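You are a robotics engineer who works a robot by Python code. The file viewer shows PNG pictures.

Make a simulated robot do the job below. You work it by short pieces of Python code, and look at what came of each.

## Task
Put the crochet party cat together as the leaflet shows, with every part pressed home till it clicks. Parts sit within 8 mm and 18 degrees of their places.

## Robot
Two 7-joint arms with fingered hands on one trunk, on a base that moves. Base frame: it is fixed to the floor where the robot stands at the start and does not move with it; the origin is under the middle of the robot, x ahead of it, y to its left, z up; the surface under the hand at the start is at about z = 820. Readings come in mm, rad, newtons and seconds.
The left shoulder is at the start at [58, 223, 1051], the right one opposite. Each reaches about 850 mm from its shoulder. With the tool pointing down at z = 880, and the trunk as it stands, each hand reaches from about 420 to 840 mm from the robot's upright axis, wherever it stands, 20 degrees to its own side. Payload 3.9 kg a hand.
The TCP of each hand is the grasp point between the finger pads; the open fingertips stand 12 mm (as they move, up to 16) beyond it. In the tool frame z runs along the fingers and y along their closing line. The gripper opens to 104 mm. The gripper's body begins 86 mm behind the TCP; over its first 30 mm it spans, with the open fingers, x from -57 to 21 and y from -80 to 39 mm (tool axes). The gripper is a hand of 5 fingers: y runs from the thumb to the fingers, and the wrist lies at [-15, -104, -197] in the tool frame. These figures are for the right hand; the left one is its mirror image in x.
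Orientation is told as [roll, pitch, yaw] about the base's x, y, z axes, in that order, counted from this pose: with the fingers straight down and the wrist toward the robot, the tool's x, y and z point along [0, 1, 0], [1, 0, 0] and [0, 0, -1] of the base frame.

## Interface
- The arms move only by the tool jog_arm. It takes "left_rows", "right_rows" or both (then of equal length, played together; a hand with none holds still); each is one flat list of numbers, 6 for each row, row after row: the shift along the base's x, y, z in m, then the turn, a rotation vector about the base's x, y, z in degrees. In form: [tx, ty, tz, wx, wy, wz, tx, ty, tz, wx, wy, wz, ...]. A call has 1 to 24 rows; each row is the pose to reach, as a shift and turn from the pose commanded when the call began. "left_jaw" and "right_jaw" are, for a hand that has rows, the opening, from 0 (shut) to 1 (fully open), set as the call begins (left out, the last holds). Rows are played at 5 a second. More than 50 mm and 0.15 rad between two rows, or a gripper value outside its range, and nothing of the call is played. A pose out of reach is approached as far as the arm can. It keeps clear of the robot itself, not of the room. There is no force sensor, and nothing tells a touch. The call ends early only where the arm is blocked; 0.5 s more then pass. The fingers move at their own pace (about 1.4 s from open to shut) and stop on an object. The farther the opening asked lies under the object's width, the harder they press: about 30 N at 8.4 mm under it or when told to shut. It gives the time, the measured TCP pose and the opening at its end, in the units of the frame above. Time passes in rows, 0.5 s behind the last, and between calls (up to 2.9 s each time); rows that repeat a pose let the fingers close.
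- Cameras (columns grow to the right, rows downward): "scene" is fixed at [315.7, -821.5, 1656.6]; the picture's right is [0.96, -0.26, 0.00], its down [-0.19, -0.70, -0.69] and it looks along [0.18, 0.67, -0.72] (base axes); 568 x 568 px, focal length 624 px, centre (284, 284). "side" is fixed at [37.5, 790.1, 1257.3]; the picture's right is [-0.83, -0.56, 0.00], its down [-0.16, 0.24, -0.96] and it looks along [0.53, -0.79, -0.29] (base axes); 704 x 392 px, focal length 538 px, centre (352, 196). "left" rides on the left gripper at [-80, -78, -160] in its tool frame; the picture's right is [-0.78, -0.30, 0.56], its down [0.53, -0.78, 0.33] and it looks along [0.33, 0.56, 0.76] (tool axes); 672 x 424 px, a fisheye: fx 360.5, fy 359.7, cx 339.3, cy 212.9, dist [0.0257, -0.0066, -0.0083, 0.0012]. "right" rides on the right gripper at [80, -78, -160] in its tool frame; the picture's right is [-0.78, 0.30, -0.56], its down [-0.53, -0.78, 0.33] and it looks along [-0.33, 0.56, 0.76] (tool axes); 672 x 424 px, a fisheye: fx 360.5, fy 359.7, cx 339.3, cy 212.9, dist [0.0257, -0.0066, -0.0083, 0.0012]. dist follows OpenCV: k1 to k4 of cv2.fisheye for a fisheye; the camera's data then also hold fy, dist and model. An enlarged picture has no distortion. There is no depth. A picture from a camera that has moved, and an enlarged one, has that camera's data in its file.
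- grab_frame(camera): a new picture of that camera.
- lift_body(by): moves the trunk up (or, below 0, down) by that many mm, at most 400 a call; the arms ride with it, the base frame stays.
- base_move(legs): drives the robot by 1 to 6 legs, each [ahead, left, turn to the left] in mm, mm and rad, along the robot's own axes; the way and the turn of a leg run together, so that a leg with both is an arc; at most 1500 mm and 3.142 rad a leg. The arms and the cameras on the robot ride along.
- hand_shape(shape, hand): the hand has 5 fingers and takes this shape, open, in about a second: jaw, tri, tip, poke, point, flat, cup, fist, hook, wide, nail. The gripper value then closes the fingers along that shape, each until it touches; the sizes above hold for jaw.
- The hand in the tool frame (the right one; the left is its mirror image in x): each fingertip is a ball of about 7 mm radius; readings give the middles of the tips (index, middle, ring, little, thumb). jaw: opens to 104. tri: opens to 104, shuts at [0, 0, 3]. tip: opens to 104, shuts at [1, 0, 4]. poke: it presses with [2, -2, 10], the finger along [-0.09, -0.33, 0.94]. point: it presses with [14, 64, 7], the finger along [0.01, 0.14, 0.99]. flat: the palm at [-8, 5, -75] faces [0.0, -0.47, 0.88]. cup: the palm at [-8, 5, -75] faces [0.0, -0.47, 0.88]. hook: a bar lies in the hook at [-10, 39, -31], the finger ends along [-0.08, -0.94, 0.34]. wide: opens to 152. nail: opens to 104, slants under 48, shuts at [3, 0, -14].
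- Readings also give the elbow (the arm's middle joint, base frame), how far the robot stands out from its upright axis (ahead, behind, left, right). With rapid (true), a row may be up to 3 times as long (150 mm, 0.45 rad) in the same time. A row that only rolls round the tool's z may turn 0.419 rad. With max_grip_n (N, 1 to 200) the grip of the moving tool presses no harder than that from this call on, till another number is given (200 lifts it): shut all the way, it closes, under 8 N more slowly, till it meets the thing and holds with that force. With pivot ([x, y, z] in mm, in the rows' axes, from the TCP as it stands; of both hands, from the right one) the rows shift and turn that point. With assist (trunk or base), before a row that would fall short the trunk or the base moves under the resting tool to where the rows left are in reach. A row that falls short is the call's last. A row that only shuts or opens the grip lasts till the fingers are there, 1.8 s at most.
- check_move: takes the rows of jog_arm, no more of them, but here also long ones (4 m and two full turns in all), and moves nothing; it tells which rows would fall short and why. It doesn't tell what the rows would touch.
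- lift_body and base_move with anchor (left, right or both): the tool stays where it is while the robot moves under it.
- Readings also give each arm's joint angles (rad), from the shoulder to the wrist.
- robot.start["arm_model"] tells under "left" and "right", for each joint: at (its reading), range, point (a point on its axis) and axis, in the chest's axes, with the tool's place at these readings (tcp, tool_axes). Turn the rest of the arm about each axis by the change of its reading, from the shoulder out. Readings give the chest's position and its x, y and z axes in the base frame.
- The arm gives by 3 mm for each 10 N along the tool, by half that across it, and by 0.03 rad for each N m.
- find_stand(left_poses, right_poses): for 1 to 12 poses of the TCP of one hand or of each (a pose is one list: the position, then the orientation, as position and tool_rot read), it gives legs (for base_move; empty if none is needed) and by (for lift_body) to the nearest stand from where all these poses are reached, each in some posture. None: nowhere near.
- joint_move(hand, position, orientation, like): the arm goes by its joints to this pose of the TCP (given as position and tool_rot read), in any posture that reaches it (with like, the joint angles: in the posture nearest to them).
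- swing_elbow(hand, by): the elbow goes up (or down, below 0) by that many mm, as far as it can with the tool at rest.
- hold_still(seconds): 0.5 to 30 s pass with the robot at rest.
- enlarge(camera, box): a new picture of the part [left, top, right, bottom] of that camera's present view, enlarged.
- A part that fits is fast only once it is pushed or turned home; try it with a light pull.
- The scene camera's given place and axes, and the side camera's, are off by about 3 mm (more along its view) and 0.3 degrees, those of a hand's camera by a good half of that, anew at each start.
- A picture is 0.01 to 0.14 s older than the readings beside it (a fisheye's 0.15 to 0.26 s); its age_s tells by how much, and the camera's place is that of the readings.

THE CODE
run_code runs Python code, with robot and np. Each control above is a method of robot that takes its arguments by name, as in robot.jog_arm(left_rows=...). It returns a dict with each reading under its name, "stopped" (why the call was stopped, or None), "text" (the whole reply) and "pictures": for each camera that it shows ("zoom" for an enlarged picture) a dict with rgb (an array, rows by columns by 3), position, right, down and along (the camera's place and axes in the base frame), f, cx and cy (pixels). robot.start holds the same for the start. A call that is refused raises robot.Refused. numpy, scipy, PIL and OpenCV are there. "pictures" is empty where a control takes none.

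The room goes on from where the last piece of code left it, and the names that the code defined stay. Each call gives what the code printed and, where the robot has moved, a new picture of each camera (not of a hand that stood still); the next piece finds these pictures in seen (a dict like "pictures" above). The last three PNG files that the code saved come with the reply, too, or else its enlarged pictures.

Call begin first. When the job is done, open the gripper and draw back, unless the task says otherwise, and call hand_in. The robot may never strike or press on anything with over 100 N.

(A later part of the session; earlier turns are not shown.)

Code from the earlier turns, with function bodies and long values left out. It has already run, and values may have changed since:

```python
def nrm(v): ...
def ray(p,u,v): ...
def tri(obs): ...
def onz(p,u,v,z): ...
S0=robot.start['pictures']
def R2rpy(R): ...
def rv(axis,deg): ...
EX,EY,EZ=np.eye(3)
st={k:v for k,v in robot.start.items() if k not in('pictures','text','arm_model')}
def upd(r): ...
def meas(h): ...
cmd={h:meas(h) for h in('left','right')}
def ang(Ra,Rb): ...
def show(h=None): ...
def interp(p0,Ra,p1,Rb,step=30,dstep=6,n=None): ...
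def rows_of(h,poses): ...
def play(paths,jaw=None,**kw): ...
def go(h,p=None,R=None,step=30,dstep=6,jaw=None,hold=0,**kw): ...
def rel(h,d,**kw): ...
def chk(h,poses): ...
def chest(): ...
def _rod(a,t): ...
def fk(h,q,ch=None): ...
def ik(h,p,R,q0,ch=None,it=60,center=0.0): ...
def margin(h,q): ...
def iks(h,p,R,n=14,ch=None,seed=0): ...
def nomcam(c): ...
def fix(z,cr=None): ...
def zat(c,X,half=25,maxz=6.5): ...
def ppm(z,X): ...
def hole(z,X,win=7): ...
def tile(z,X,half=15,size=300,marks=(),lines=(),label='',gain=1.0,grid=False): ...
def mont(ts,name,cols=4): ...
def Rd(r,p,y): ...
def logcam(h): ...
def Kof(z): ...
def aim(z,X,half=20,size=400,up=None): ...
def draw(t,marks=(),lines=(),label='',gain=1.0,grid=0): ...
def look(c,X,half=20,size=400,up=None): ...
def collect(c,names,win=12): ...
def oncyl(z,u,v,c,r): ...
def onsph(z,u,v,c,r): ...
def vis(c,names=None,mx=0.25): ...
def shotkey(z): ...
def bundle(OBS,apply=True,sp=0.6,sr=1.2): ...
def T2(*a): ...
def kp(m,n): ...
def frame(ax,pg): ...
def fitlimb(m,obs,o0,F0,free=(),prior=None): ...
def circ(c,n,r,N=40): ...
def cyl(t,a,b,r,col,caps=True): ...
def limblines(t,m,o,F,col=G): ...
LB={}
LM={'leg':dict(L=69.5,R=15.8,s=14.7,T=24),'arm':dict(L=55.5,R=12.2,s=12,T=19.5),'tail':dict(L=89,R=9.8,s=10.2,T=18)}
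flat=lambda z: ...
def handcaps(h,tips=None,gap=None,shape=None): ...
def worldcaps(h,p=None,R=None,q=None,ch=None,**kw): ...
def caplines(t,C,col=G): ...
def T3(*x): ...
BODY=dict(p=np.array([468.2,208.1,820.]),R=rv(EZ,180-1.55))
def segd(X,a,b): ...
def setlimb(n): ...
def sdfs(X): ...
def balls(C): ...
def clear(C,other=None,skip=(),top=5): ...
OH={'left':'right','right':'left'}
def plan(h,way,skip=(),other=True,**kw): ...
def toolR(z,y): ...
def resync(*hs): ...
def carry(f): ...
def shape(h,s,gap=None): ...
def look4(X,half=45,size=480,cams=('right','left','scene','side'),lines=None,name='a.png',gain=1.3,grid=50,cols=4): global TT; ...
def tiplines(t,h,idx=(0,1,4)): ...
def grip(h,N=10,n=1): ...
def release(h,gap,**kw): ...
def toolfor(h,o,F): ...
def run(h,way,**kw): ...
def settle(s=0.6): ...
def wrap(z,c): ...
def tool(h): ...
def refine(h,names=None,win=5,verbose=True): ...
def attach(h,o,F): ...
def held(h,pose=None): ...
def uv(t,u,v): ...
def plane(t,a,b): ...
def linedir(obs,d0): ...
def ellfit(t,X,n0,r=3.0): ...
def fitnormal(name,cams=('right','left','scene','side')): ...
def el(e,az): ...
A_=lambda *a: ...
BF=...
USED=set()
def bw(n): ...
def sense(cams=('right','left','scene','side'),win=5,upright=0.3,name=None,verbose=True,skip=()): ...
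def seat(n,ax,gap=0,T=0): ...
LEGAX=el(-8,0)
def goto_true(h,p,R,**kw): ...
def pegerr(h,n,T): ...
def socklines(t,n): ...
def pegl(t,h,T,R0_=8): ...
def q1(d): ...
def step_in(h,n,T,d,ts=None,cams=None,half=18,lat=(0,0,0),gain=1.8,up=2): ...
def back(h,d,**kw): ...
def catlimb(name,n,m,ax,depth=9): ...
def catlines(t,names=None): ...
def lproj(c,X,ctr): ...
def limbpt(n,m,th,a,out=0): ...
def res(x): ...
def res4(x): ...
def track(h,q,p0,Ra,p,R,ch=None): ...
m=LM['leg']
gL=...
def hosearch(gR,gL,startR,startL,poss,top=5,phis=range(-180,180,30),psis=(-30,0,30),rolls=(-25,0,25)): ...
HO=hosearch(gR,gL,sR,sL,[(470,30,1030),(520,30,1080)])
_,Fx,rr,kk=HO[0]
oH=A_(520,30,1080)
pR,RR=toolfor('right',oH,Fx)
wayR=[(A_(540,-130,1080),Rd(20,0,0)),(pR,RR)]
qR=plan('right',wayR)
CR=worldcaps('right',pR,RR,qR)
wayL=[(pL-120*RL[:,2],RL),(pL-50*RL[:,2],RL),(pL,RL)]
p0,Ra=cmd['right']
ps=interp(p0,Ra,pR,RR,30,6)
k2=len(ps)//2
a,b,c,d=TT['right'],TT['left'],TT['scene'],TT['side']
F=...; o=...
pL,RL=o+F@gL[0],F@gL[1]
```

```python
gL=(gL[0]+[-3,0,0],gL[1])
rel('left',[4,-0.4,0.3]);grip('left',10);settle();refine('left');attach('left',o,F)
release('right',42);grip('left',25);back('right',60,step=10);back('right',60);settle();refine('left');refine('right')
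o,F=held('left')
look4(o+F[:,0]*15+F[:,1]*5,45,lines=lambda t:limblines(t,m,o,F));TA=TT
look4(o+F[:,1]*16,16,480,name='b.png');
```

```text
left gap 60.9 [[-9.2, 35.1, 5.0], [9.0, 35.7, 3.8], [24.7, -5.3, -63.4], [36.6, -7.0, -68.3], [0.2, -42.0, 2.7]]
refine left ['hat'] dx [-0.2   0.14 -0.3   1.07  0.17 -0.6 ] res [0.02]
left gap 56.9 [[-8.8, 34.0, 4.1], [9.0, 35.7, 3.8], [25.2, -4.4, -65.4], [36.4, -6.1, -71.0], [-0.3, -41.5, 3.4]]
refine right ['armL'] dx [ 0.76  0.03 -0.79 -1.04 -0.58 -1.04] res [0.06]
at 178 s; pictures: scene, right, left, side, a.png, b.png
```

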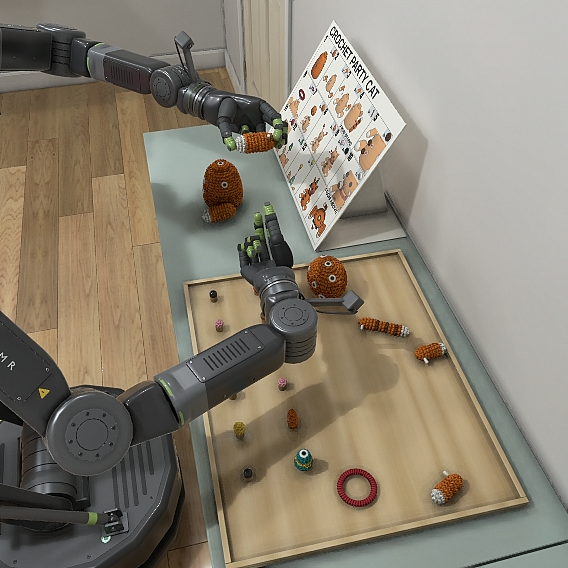

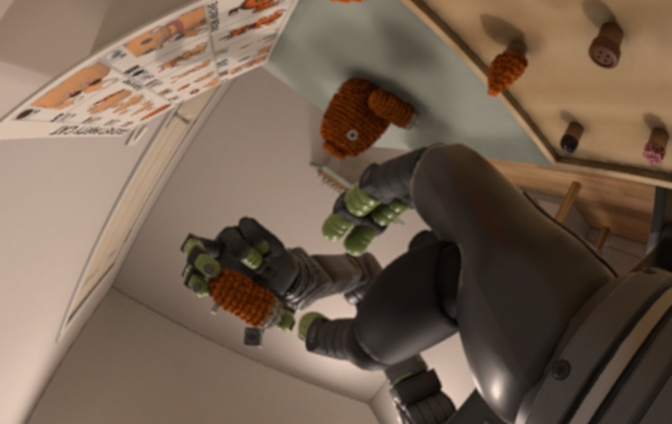

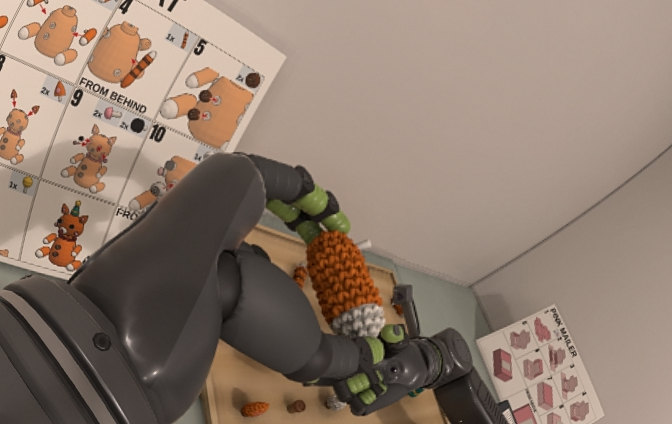

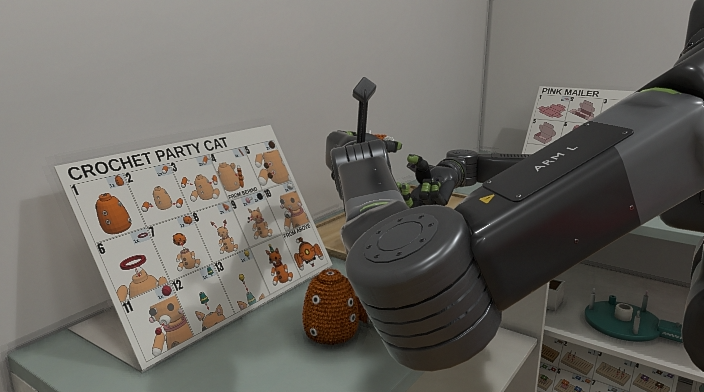

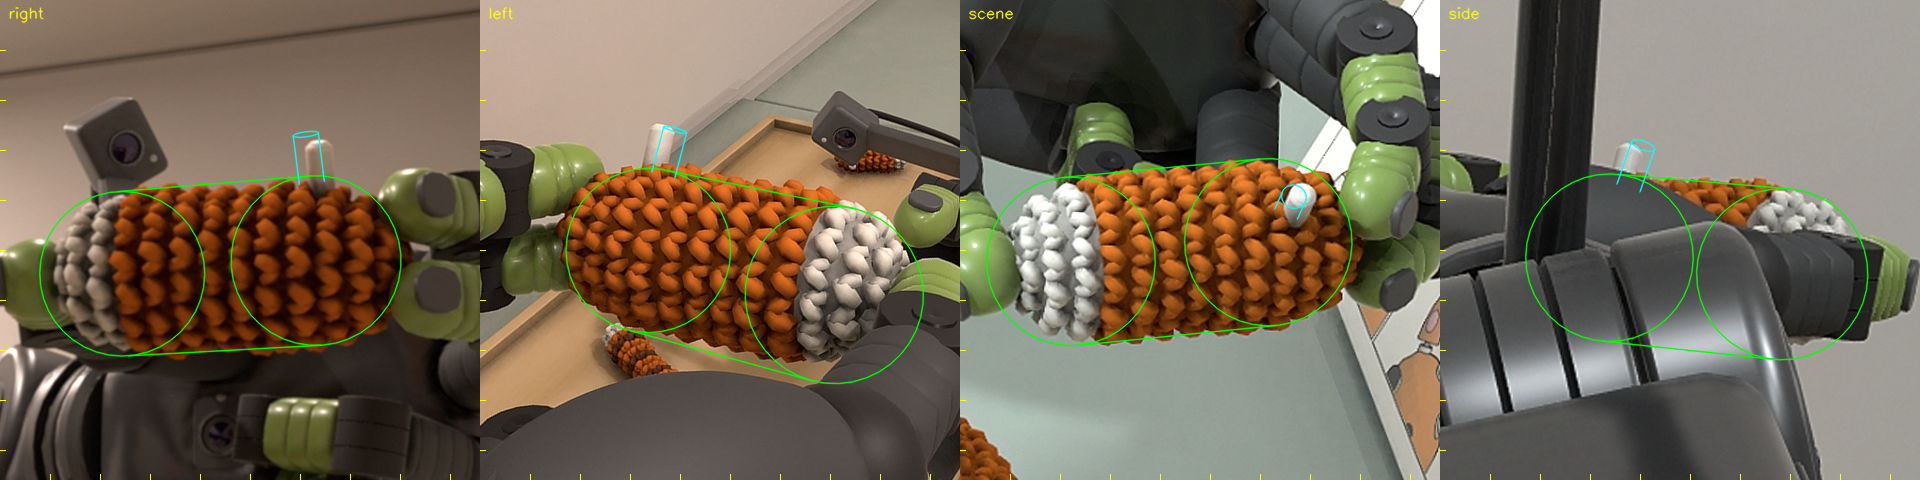

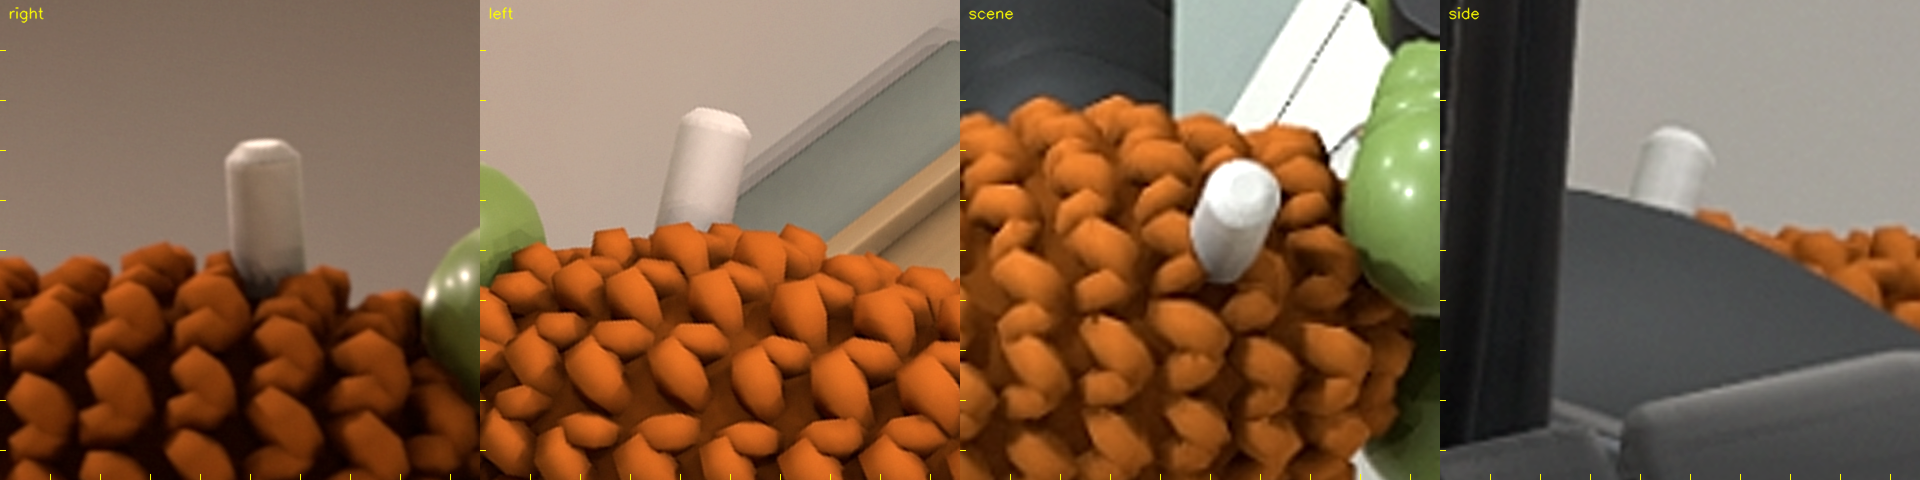

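```python
def pegfit(h,tips,lines,T,ax=None):
    o,F=held(h)
    X,e=tri([(TT[c],*uv(TT[c],*p)) for c,p in tips.items()]);print('tip',X,'res',dict(zip(tips,e.round(2))))
    if h in tips:
        oo,d=ray(TT[h],*uv(TT[h],*tips[h]));X=oo+d*((X-oo)@d)
    pg=linedir([(TT[c],*l) for c,l in lines.items()],F[:,1]) if lines else F[:,1]
    ax=F[:,0] if ax is None else ax
    print('change: tip',X-(o+T*F[:,1]),'dir %.1f'%np.degrees(np.arccos(min(1,pg@F[:,1]))),'ax.pg %.1f'%np.degrees(ax@pg))
    attach(h,X-T*pg,frame(ax-(ax@pg)*pg,pg))
o2,F2=fitlimb(m,[(TA['right'],'A',322,266),(TA['right'],'B',134,272),(TA['left'],'A',645,248),(TA['left'],'B',827,283),(TA['scene'],'A',1279,247),(TA['scene'],'B',1087,262),(TT['scene'],'tip',1247,182),(TT['side'],'tip',1680,133)],o,F)
pegfit('left',{'right':(262,143),'left':(718,112),'scene':(1247,182),'side':(1680,133)},{'right':((268,270),(262,150)),'left':((695,222),(717,118)),'scene':((1222,255),(1246,185)),'side':((1664,205),(1679,140))},24,F2[:,0])
pI,RI=toolfor('left',*seat('legR',BODY['R']@LEGAX,-9,24));print(pI,np.degrees(R2rpy(RI)))
wayL=[(A_(470,300,1020),RI),(pI+[0,45,60],RI),(pI+[0,30,0],RI),(pI,RI)];qL=plan('left',wayL)
CL=worldcaps('left',pI,RI,qL)
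for rl,z in[(50,44),(40,46),(35,48)]:
    Rr=Rd(rl,0,0);pr=BODY['p']+[0,0,z]-3*Rr[:,2]
    wayR=[(A_(480,-60,1060),Rd(45,0,0)),(pr-90*Rr[:,2],Rr),(pr,Rr)];q=plan('right',wayR,other=CL,gap=104,shape='jaw')
    print(clear(worldcaps('right',pr,Rr,q,gap=76,shape='jaw'),CL))
```

```text
o [ 520.97   26.33 1078.14] ax [-1.    0.02  0.05] pg [ 0.04 -0.52  0.85] maxres 0.51 {}
tip [ 521.64   14.34 1098.46] res {'right': np.float64(1.04), 'left': np.float64(0.93), 'scene': np.float64(0.1), 'side': np.float64(0.07)}
dir [ 0.05 -0.49  0.87] res deg [-0.06 -0.42 -0.02  0.35]
change: tip [2.25 0.85 0.88] dir 7.5 ax.pg -0.3
[450.55 267.06 845.25] [-22.76  -9.03  -2.71]
left [ 470.  300. 1020.] ik True mg 0.51 [(101.1, 'body', 't4'), (118.7, 'OTHER', 't1'), (164.6, 'leaflet', 'f1'), (175.9, 'cat_legL', 't4')]
left [450.55 312.06 905.25] ik True mg 0.52 [(56.4, 'body', 't0'), (67.8, 'table', 't4'), (140.5, 'leaflet', 'f1'), (143.6, 'cat_legL', 't0')]
left [450.55 297.06 845.25] ik True mg 0.61 [(7.8, 'table', 't4'), (31.0, 'body', 't0'), (114.2, 'leaflet', 'f1'), (115.3, 'cat_legL', 't0')]
left [450.55 267.06 845.25] ik True mg 0.63 [(2.0, 'body', 't0'), (7.8, 'table', 't4'), (85.7, 'cat_legL', 't0'), (113.5, 'leaflet', 'f1')]
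every row is in reach
right [ 480.  -60. 1060.] ik True mg 0.47 [(59.7, 'ear1', 'f3'), (63.1, 'head', 'palm'), (82.4, 'btn1', 'palm'), (86.2, 'ear2', 'wr')]
right [468.   136.27 923.77] ik True mg 0.48 [(55.9, 'body', 't0'), (62.4, 'cat_legL', 't4'), (73.0, 'table', 't3'), (100.4, 'leaflet', 't3')]
right [468.   205.21 865.92] ik True mg 0.46 [(9.2, 'body', 'th'), (15.1, 'table', 't3'), (28.3, 'cat_legL', 'f3'), (45.0, 'OTHER', 't0')]
every row is in reach
[(-3.6, 'body', 't1'), (15.1, 'table', 't3'), (26.8, 'cat_legL', 't3'), (38.2, 'OTHER', 't0'), (85.4, 'leaflet', 'f3')]
right [ 480.  -60. 1060.] ik True mg 0.47 [(59.7, 'ear1', 'f3'), (63.1, 'head', 'palm'), (82.4, 'btn1', 'palm'), (86.2, 'ear2', 'wr')]
right [468.   147.73 937.23] ik True mg 0.48 [(54.8, 'body', 't0'), (74.4, 'cat_legL', 't4'), (91.7, 'table', 't2'), (110.4, 'leaflet', 't2')]
right [468.   205.58 868.29] ik True mg 0.44 [(9.4, 'body', 'th'), (22.8, 'table', 't2'), (37.4, 'cat_legL', 'f3'), (44.4, 'OTHER', 't0')]
every row is in reach
[(-2.9, 'body', 't1'), (22.8, 'table', 't2'), (26.5, 'cat_legL', 't3'), (37.6, 'OTHER', 't0'), (88.0, 'leaflet', 'f2')]
right [ 480.  -60. 1060.] ik True mg 0.47 [(59.7, 'ear1', 'f3'), (63.1, 'head', 'palm'), (82.4, 'btn1', 'palm'), (86.2, 'ear2', 'wr')]
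right [468.   154.17 944.17] ik True mg 0.48 [(55.3, 'body', 't4'), (81.2, 'cat_legL', 't4'), (100.6, 'table', 't2'), (109.8, 'OTHER', 't0')]
right [468.   205.79 870.45] ik True mg 0.41 [(9.7, 'body', 'th'), (26.9, 'table', 't2'), (40.6, 'cat_legL', 'th'), (44.3, 'OTHER', 't0')]
every row is in reach
[(-2.4, 'body', 't4'), (26.9, 'table', 't2'), (27.5, 'cat_legL', 't3'), (37.5, 'OTHER', 't0'), (90.0, 'leaflet', 'f2')]
at 178 s; pictures: scene, side
```

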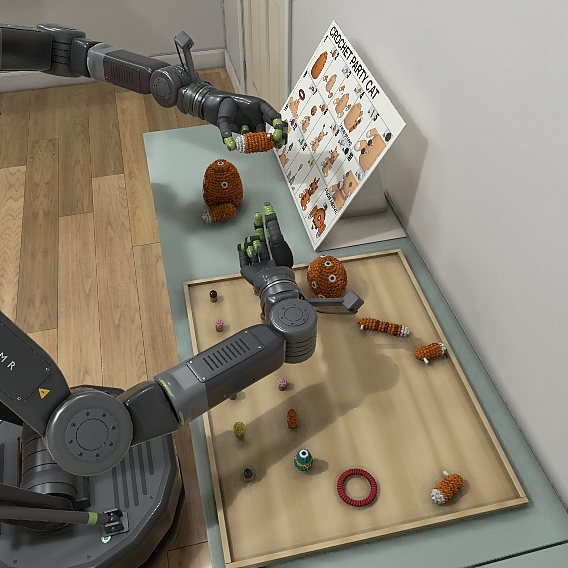

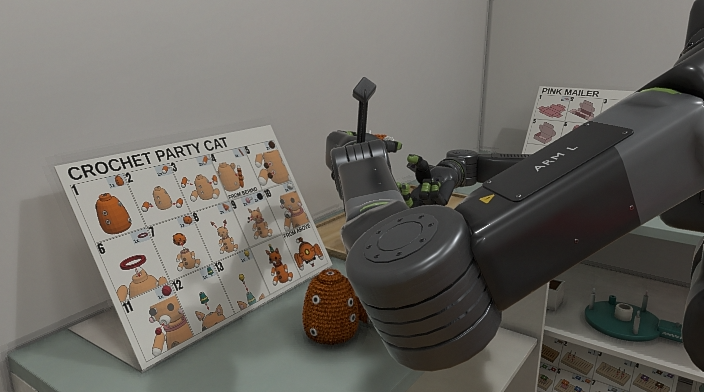

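```python
run('left',wayL[:1]);run('right',[(A_(480,-60,1060),Rd(45,0,0))]);shape('right','jaw',104)
run('left',wayL[1:2]);settle();print(st['left_elbow'],st['right_elbow'])
Rr=Rd(45,0,0);pr=BODY['p']+[0,0,45]-3*Rr[:,2]
go('right',pr-90*Rr[:,2],Rr);settle();print(st['right_elbow']);print(clear(worldcaps('right'),worldcaps('left')))
sense(upright=0.5)
o,F=held('left');look4(o+F[:,1]*16,16,480,lines=lambda t:pegl(t,'left',24));
```

```text
[72.6, 542.1, 1176.0] [215.4, -453.6, 1096.7]
[247.7, -286.5, 1000.2]
[(52.3, 'body', 't0'), (70.0, 'cat_legL', 't4'), (82.6, 'table', 't2'), (106.8, 'leaflet', 't2'), (112.3, 'rim', 'elbow')]
seen right:neck right:armL right:btnU left:neck left:armR left:btnU left:btnD left:hchkR(0.7) left:hmuz(0.6) side:btnU side:btnD +6 static
body [467.86 207.89 819.99] rpy [ -0.02  -0.2  179.03] moved [-0.14  0.38 -0.    0.19  0.15 -0.04] {'right': [1.57, -4.13, 0.41], 'left': [-1.41, -1.34, -0.04]}
at 203 s; pictures: scene, right, left, side, z.png, a.png
```

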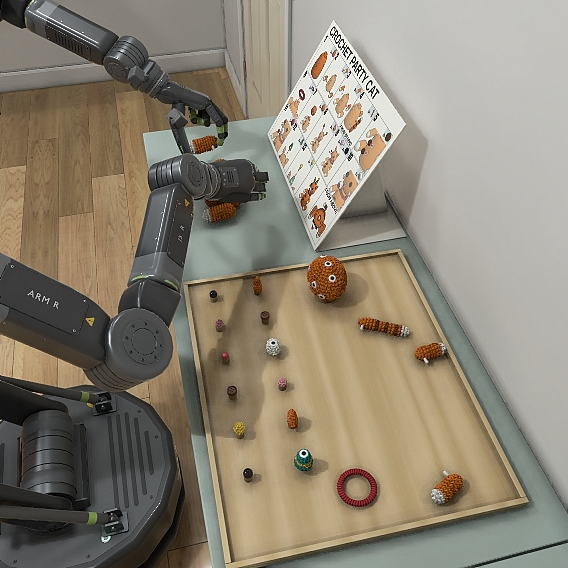

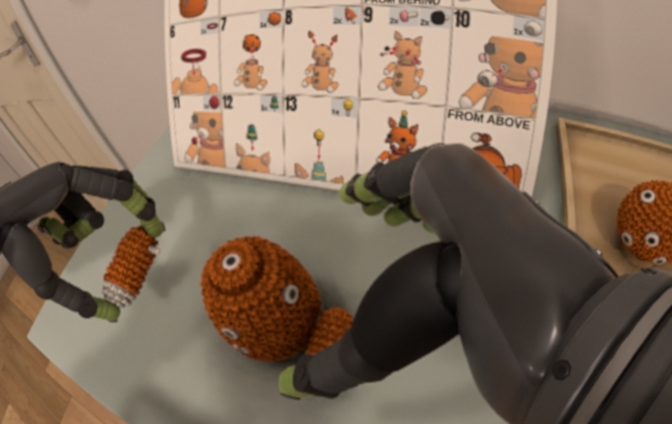

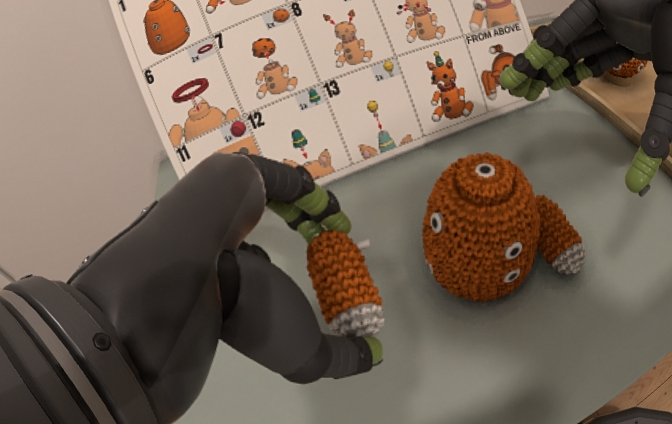

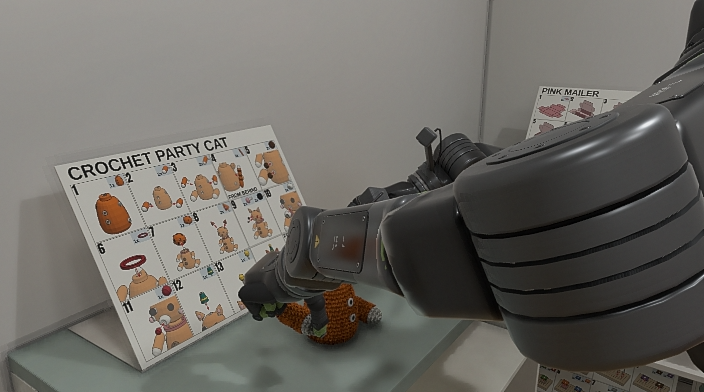

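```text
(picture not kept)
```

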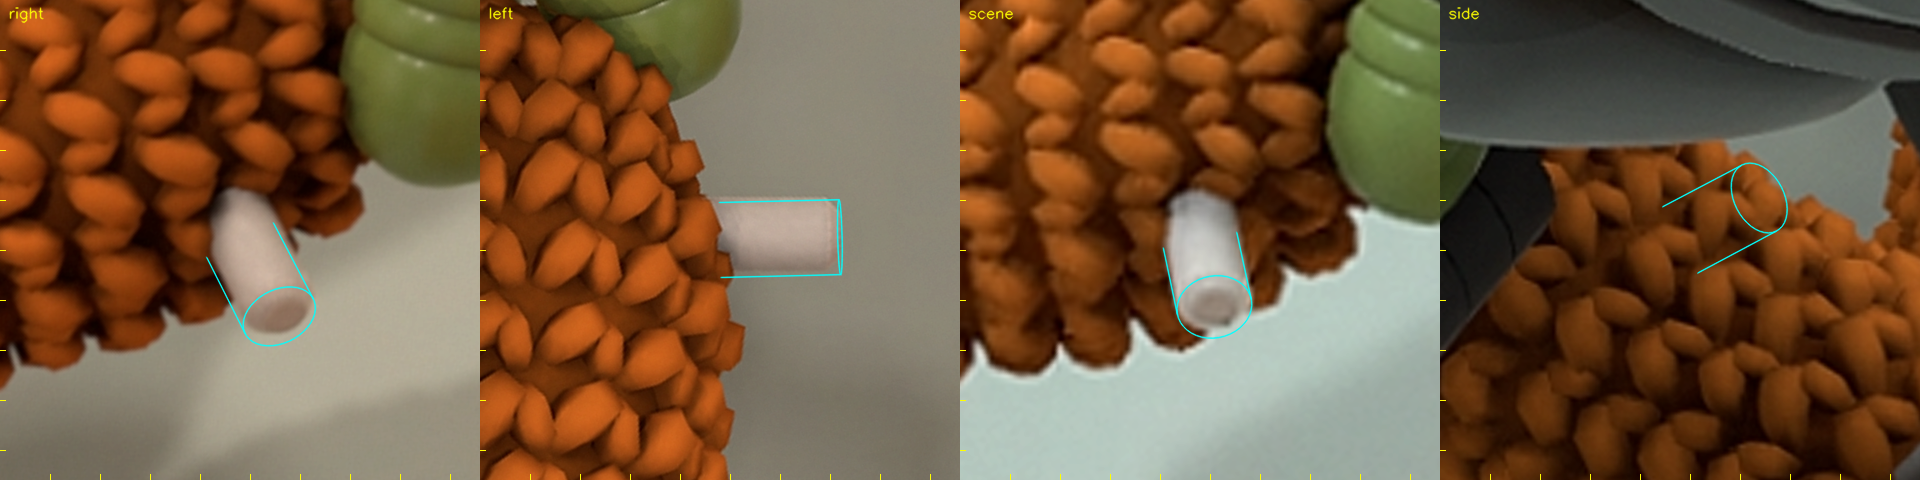

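```python
pegfit('left',{'right':(279,314),'left':(839,235),'scene':(1216,304)},{},24)
upd(robot.swing_elbow(hand='right',by=50));settle();sense(cams=('right',),verbose=False)
goto_true('right',pr-25*Rr[:,2],Rr,step=15);settle();sense(cams=('right','left'),verbose=False);goto_true('right',pr,Rr,step=10);print(st['right_elbow'])
grip('right',6);grip('right',25);settle();sense(upright=2,win=7)
def align(h,n,T,ax,gaps=(14,5,3),cams=None,up=2):
    for g in gaps:
        goto_true(h,*toolfor(h,*seat(n,BODY['R']@ax,g,T)),step=12,dstep=3);settle()
        sense(cams=cams or (h,OH[h],'scene'),upright=up,verbose=False);r=pegerr(h,n,T)
    return r
goto_true('left',*toolfor('left',*seat('legR',BODY['R']@LEGAX,30,24)),step=15);settle();sense(upright=2)
align('left','legR',24,LEGAX,(12,3.5))
look4(bw('legR')[0]+bw('legR')[1]*5,20,500,cams=('left','side'),lines=lambda t:socklines(t,'legR')+pegl(t,'left',24),gain=1.6);
```

```text
tip [467.22 285.22 903.8 ] res {'right': np.float64(0.06), 'left': np.float64(0.01), 'scene': np.float64(0.06)}
change: tip [0.06 0.06 0.17] dir 0.0 ax.pg -0.0
[270.3, -235.3, 1018.6]
right gap 83.6 [[6.4, 50.3, 4.9], [-11.2, 45.9, 3.6], [-27.1, 45.0, 1.6], [-42.1, 45.7, -14.2], [-0.2, -47.5, 3.4]]
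right gap 83.1 [[5.9, 47.3, 6.3], [-11.3, 44.5, 4.5], [-27.0, 45.6, 1.3], [-42.1, 45.7, -14.2], [-0.1, -45.2, 3.1]]
seen right:neck right:btnU left:neck left:armR left:btnU scene:neck side:btnU +5 static
body [468.27 207.75 820.02] rpy [  0.19  -0.13 178.49] moved [ 0.7   0.32  0.05 -0.14  0.06 -0.56] {'right': [0.9, -1.65, 0.23], 'left': [-1.26, -1.42, -0.17]}
seen right:neck right:btnU left:neck left:armR left:btnU scene:neck +0 static
body [468.48 207.8  819.7 ] rpy [  0.39  -0.06 178.24] moved [ 0.22  0.05 -0.32 -0.2  -0.06 -0.24] {'right': [1.01, -1.31, -0.11], 'left': [-1.96, 0.02, 0.61]}
gap 12.64 lateral [ 0.51 -0.01  0.74] angle 0.5 ax in body [ 0.99  0.01 -0.14]
gap 3.27 lateral [ 0.14 -0.    0.3 ] angle 0.2 ax in body [ 0.99 -0.   -0.14]
at 227 s; pictures: scene, right, left, side, z.png, a.png
```

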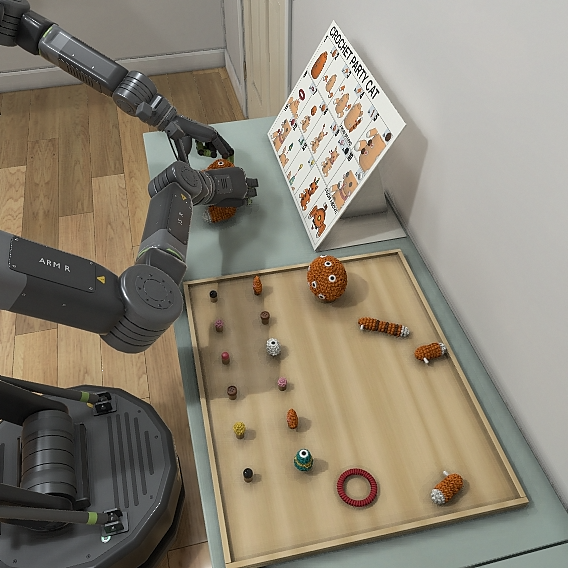

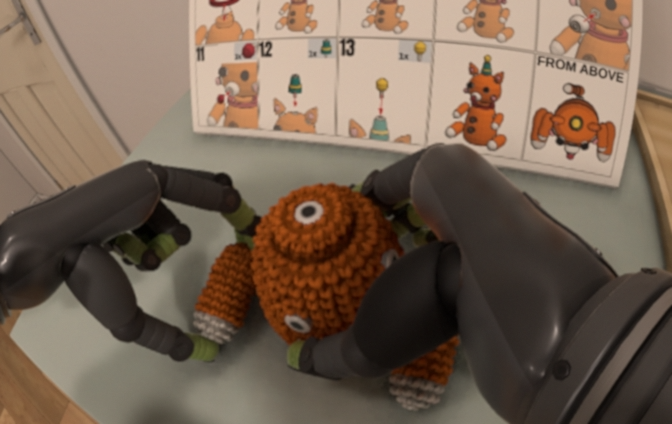

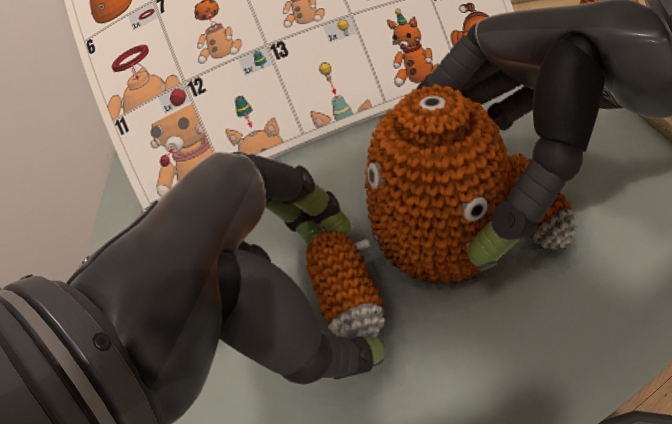

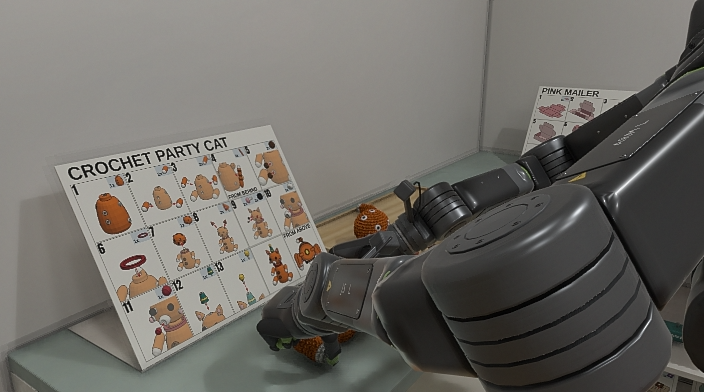

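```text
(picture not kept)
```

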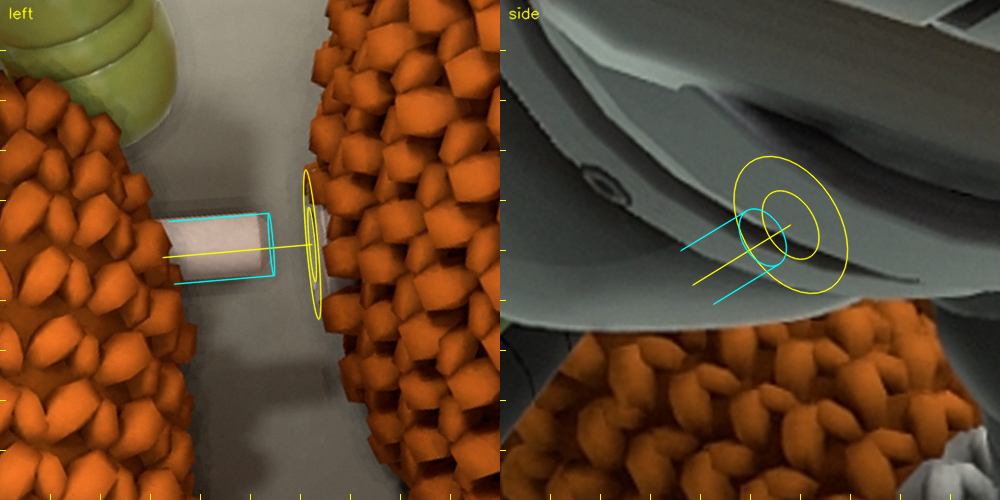

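```python
def press(h,n,T,steps,pull=(),half=18,gain=1.6,cams=None,up=2,name='a.png',abort=2.5):
    ts=[];s,nn=bw(n);c0=cmd[h][0].copy();g0,lat=pegerr(h,n,T);s0=s.copy();b0=BODY['p'].copy()
    for i,d in enumerate(list(steps)+[-x for x in pull]):
        g_before=g0-(c0-cmd[h][0])@nn
        rel(h,-nn*d-(lat*0.6 if g_before>-1 and d>0 and np.linalg.norm(lat)>0.4 else 0),step=2);settle(0.5)
        sense(cams=cams or (h,OH[h],'scene'),upright=up,verbose=False,skip=(n,))
        o,F=held(h);s,n2=bw(n);dd=o+T*F[:,1]-s;g=dd@n2;lat=dd-g*n2;gc=g0-(c0-cmd[h][0])@nn
        print('cmd %.1f  gap %.2f  lat %.1f  socket moved %.2f  ang %.1f'%(gc,g,np.linalg.norm(lat),-(s-s0)@nn,np.degrees(np.arccos(min(1,-F[:,1]@n2)))))
        t=look(h,s+n2*4,half,280,EZ)
        if t is not None: ts.append(draw(t,lines=socklines(t,n)[:1]+pegl(t,h,T),gain=gain,label='%.1f / %.1f'%(gc,g)))
        if d>0 and g>-5 and g-gc>abort: print('BLOCKED early');break
    mont(ts,name,6)
press('left','legR',24,[2.5,2.5,3,3,2,2,1.5,1.5],pull=[4,3,2.5])
```

```text
gap 3.27 lateral [ 0.14 -0.    0.3 ] angle 0.2 ax in body [ 0.99 -0.   -0.14]
cmd 0.8  gap 0.63  lat 1.4  socket moved 0.26  ang 0.5
cmd -1.7  gap -2.18  lat 0.7  socket moved -0.19  ang 0.4
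cmd -4.7  gap -5.44  lat 0.7  socket moved -0.11  ang 0.2
cmd -7.7  gap -9.03  lat 1.3  socket moved 0.38  ang 0.5
cmd -9.7  gap -9.38  lat 1.1  socket moved 0.34  ang 0.9
cmd -11.7  gap -9.63  lat 1.1  socket moved 0.48  ang 0.8
cmd -13.2  gap -9.82  lat 1.3  socket moved 1.47  ang 0.6
cmd -14.7  gap -10.14  lat 1.3  socket moved 2.21  ang 0.3
cmd -10.7  gap -9.44  lat 1.5  socket moved 1.86  ang 0.9
cmd -7.7  gap -9.20  lat 1.0  socket moved -0.23  ang 0.9
cmd -5.2  gap -8.58  lat 1.3  socket moved -1.34  ang 0.5
at 241 s; pictures: scene, right, left, side, z.png, a.png
```

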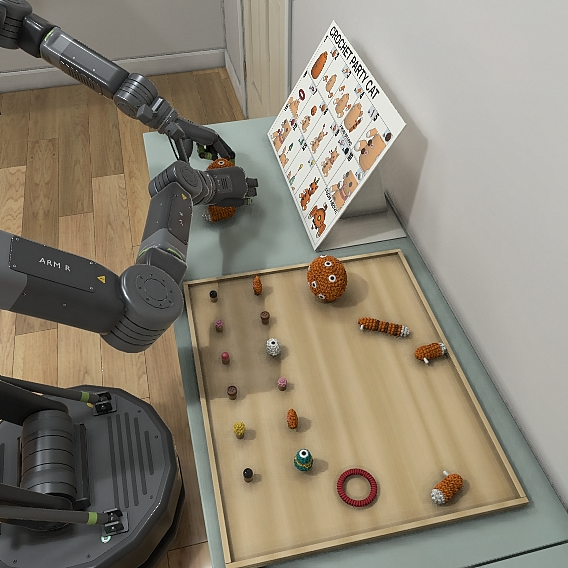

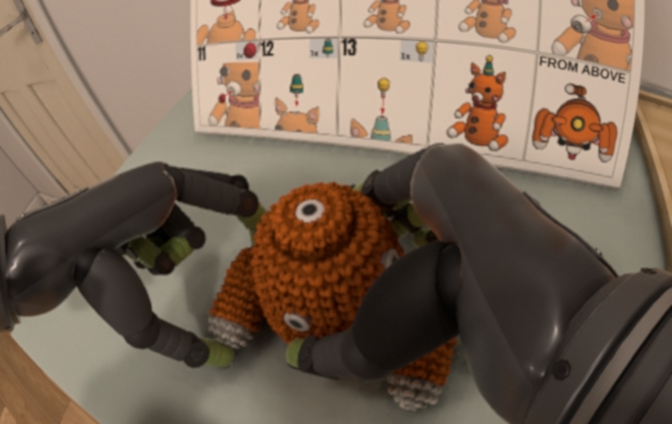

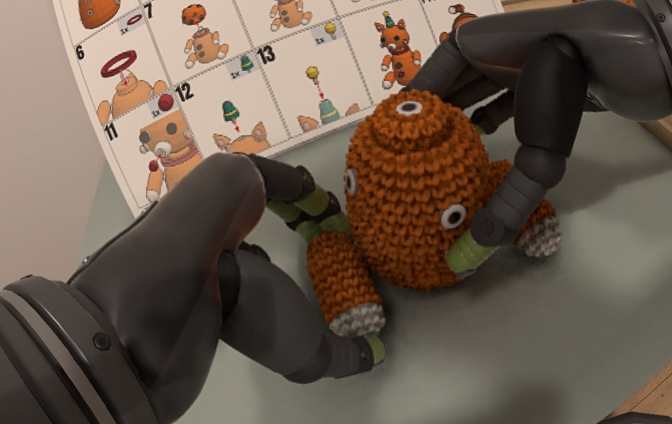

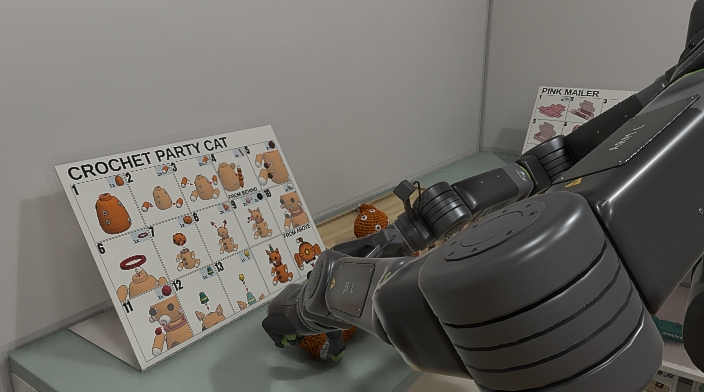

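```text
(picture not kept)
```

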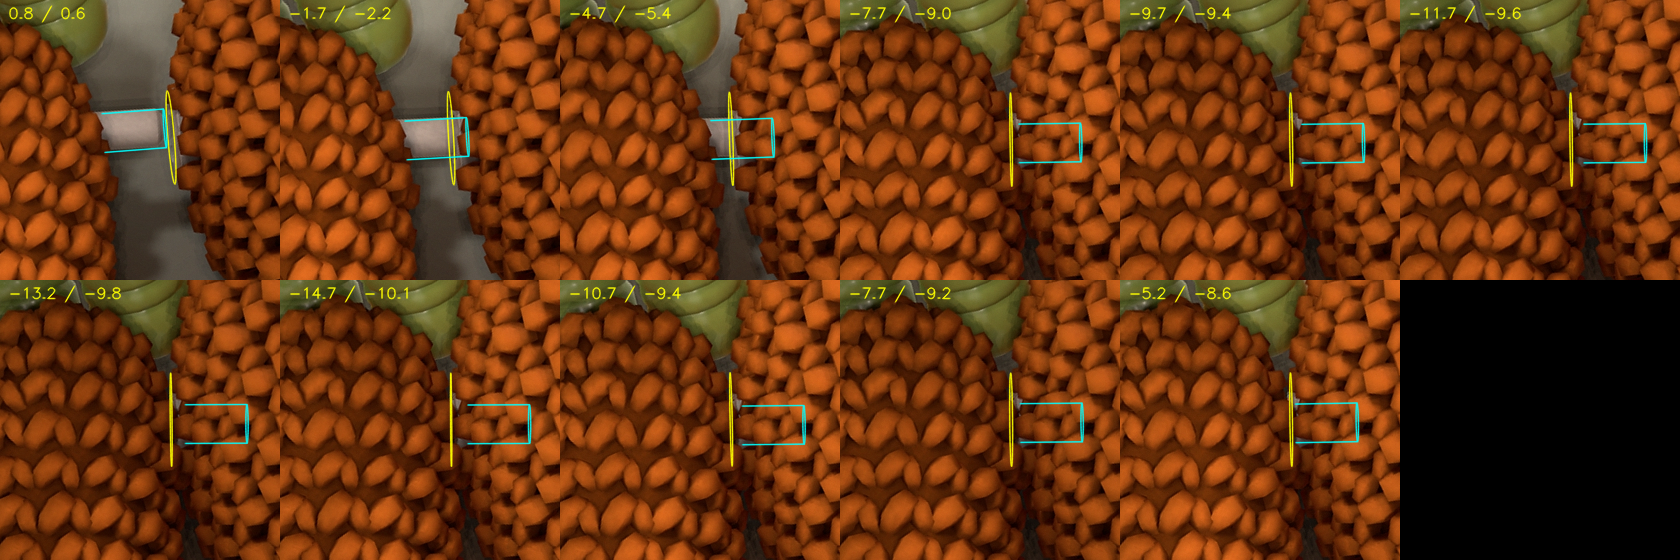

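```python
rel('left',-bw('legR')[1]*3,step=2);release('left',84);back('left',70,step=12);USED.add('legR');catlimb('legR','legR',LM['leg'],LEGAX)
release('right',104);back('right',100,step=15)
run('left',[(A_(470,370,1020),Rd(-45,0,0))]);run('right',[(A_(500,-150,1020),Rd(20,0,0))]);shape('right','tri',72);settle()
sense()
sd=wrap(S0['side'],'side');print(onz(sd,588,205,820),onz(sd,563,198,820),onz(sd,520,170,820))
m=LM['arm'];o,F=LB['arm2'];F=frame(F[:,0]*[1,1,0],F[:,1]*[1,1,0]);mid=o+F[:,0]*(m['L']/2-m['s'])
for tl in(20,28):
    Rg=toolR(rv(-F[:,0],tl)@-EZ,-F[:,0]);gp=mid-3.5*Rg[:,2]+2.5*Rg[:,1];print(np.degrees(R2rpy(Rg)))
    way=[(gp-70*Rg[:,2],Rg),(gp,Rg)];plan('right',way)
ARMAX=lambda n:np.cos(np.radians(29))*EX-np.sin(np.radians(29))*nrm(EZ-BF[n][1]*BF[n][1][2])
```

```text
seen right:armL left:neck left:armR left:btnU side:neck side:armR side:btnU side:btnD +11 static
body [467.22 207.73 820.05] rpy [  0.04   0.09 179.03] moved [-0.61 -1.   -0.05  0.07 -1.05  1.19] {'right': [2.26, 0.63, 0.29], 'left': [0.44, -0.76, -0.6]}
[ 277.37 -694.84  820.  ] [ 348.36 -723.98  820.  ] [ 546.6  -976.97  820.  ]
[20.    0.   24.09]
right [ 651.59 -532.88  908.22] ik False mg 0.00 [(54.7, 'arm2', 't4'), (57.7, 'rim', 't4'), (64.7, 'wall', 'f1'), (67.0, 'tray', 't1')]
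right [ 641.82 -511.02  842.44] ik False mg 0.00 [(1.2, 'tray', 't1'), (3.9, 'rim', 't4'), (6.4, 'arm2', 't4'), (7.2, 'table', 't1')]
right hand would fall short: row 1, 2 (row 1: the arm is stretched; short by 102.0 mm and 0.087 rad; the last pose is in reach with the trunk moved by -250.0 mm; with assist the robot looks for a place from which the rows are in reach)
[28.    0.   24.09]
right [ 655.41 -541.43  904.05] ik False mg 0.00 [(51.8, 'rim', 't1'), (52.7, 'arm2', 't1'), (58.3, 'wall', 'palm'), (61.8, 'tray', 't1')]
right [ 642.   -511.43  842.24] ik False mg 0.00 [(0.0, 'tray', 't1'), (3.9, 'rim', 't4'), (6.0, 'table', 't1'), (6.4, 'arm2', 't4')]
right hand would fall short: row 1, 2 (row 1: the arm is stretched; short by 128.0 mm and 0.14 rad; no clear posture reaches the last pose from here; it does with the base 100.0 mm ahead and 0.0 to the left and the trunk moved by -300.0; with assist the robot looks for a place from which the rows are in reach)
at 256 s; pictures: scene, right, left, side, z.png
```

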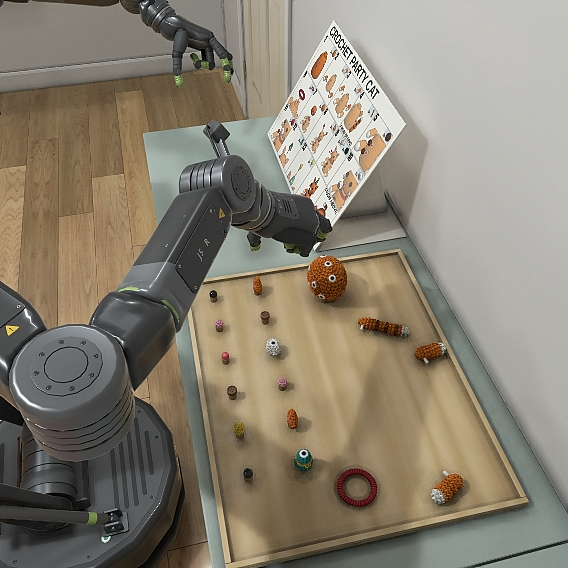

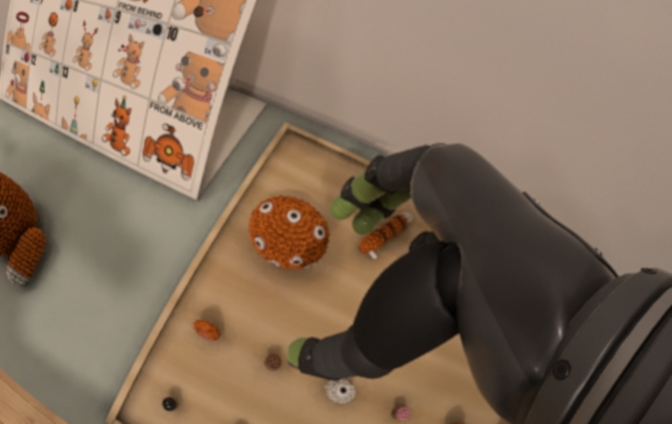

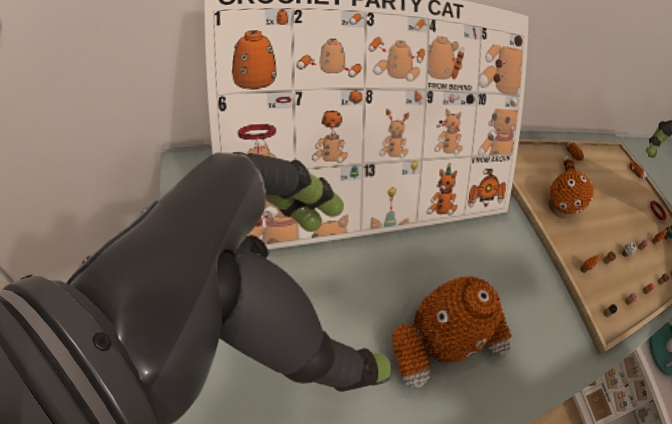

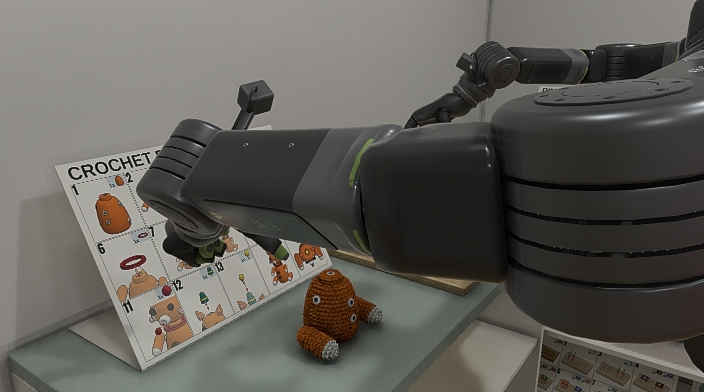

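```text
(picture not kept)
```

```python
midl=A_(m['L']/2-m['s'],0,0)
def G2(h,m,beta,thumb_at_tip=True):
    b=np.radians(beta);z=A_(0,np.sin(b),np.cos(b)*(1 if (h=='right')==thumb_at_tip else -1));R=toolR(z,-EX if thumb_at_tip else EX)
    return A_(m['L']/2-m['s'],0,0)-3.5*R[:,2]+2.5*R[:,1],R
oI,FI=seat('armL',BODY['R']@ARMAX('armL'),-9,m['T'])
for beta in(20,25,45):
    g=G2('right',m,beta);pI,RI=oI+FI@g[0],FI@g[1];q=track('right',np.array(st['right_joint angles']),*cmd['right'],pI,RI);CR=worldcaps('right',pI,RI,q[0],gap=44,shape='tri')
    for rl in(50,58):
        Rl=Rd(-rl,0,0);pl=BODY['p']+[0,0,44]-3*Rl[:,2];CL=worldcaps('left',pl,Rl,track('left',np.array(st['left_joint angles']),*cmd['left'],pl,Rl)[0],gap=76,shape='jaw')
        print(beta,rl,np.degrees(R2rpy(RI)).round(0),q[1:],clear(CR,CL,top=3),clear(CL,top=3))
g=G2('right',m,25);gp,Rg=o+F@g[0],F@g[1]
print(robot.find_stand(right_poses=[[*map(float,gp),*map(float,R2rpy(Rg))],[*map(float,gp-70*Rg[:,2]),*map(float,R2rpy(Rg))]])['text'])
```

```text
20 50 [ -4. -27.  10.] (np.True_, 0.29892710620780844) [(-0.6, 'body', 't0'), (15.3, 'cat_legL', 't4'), (38.2, 'OTHER', 't4')] [(-3.5, 'body', 't1'), (15.2, 'table', 't3'), (25.1, 'cat_legR', 't3')]
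20 58 [ -4. -27.  10.] (np.True_, 0.29892710620780844) [(-0.6, 'body', 't0'), (15.3, 'cat_legL', 't4'), (38.2, 'OTHER', 't4')] [(-3.8, 'body', 't1'), (9.6, 'table', 't3'), (21.2, 'cat_legR', 'palm')]
25 50 [  1. -27.  10.] (np.True_, 0.35885048571156114) [(-0.3, 'body', 't0'), (15.3, 'cat_legL', 't4'), (38.3, 'OTHER', 't4')] [(-3.5, 'body', 't1'), (15.2, 'table', 't3'), (25.1, 'cat_legR', 't3')]
25 58 [  1. -27.  10.] (np.True_, 0.35885048571156114) [(-0.3, 'body', 't0'), (15.3, 'cat_legL', 't4'), (38.3, 'OTHER', 't4')] [(-3.8, 'body', 't1'), (9.6, 'table', 't3'), (21.2, 'cat_legR', 'palm')]
45 50 [ 21. -27.  10.] (np.True_, 0.473218823154022) [(1.4, 'body', 't0'), (15.2, 'cat_legL', 't4'), (38.4, 'OTHER', 't4')] [(-3.5, 'body', 't1'), (15.2, 'table', 't3'), (25.1, 'cat_legR', 't3')]
45 58 [ 21. -27.  10.] (np.True_, 0.473218823154022) [(1.4, 'body', 't0'), (15.2, 'cat_legL', 't4'), (38.4, 'OTHER', 't4')] [(-3.8, 'body', 't1'), (9.6, 'table', 't3'), (21.2, 'cat_legR', 'palm')]
legs: [[0.0, -300.0, 0.0], [0.0, 0.0, 0.262]]
by: -200.0
at 256 s; pictures: scene, side
```

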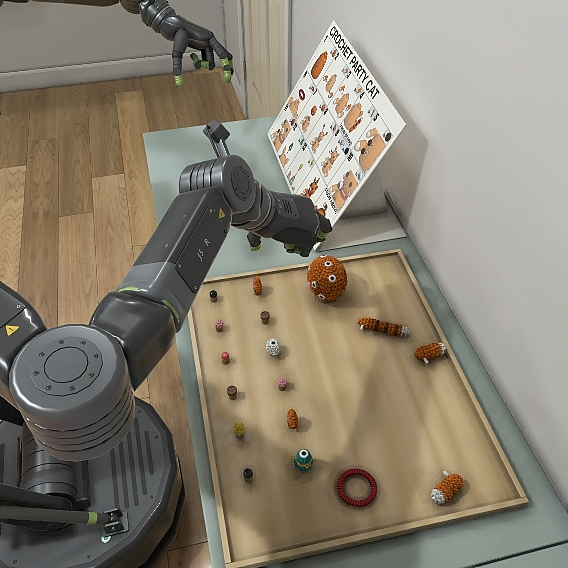

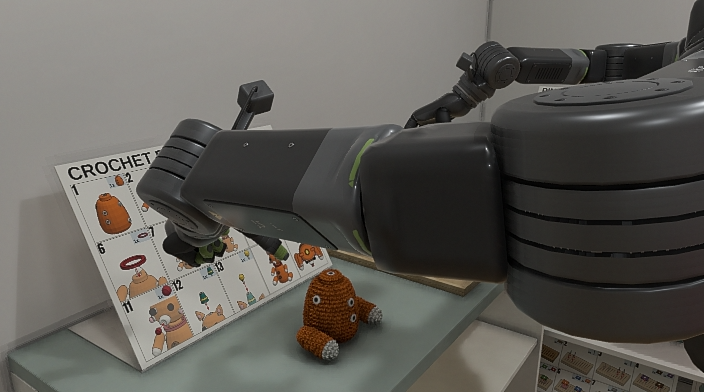

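```python
def trunk(by):
    play({h:interp(*cmd[h],cmd[h][0]+[0,0,max(0,-by)*0.8],cmd[h][1]) for h in('left','right')}) if by<0 else None
    e={h:cmd[h][0]-meas(h)[0] for h in cmd};upd(robot.lift_body(by=by));settle();resync();print(chest()[0],st['trunk travel left (down, up)'],meas('left')[0],meas('right')[0])
trunk(-130)
release('right',42)
Rg=toolR(-EZ,-F[:,1]);gp=mid+F[:,0]*4+[0,0,3];print(np.degrees(R2rpy(Rg)))
way=[(A_(560,-380,1000),Rd(0,0,-30)),(gp+[0,0,55],Rg),(gp,Rg)];plan('right',way)
```

```text
[   7.8    0.8 1087.6] [-205.0, 186.0] [469.5 368.4 995.7] [ 498.8 -149.9  994. ]
[  0.     0.   -65.91]
right [ 560. -380. 1000.] ik True mg 0.27 [(98.6, 'head', 't0'), (126.0, 'rim', 'elbow'), (129.8, 'muz', 't4'), (133.6, 'ear2', 't4')]
right [ 635.4  -512.58  897.15] ik True mg 0.28 [(41.1, 'arm2', 't1'), (46.5, 'rim', 't1'), (59.4, 'tray', 't1'), (65.4, 'table', 't1')]
right [ 635.4  -512.58  842.15] ik True mg 0.46 [(-6.7, 'rim', 't1'), (4.4, 'tray', 't1'), (8.1, 'arm2', 't1'), (10.4, 'table', 't1')]
every row is in reach
at 261 s; pictures: scene, right, left, side
```

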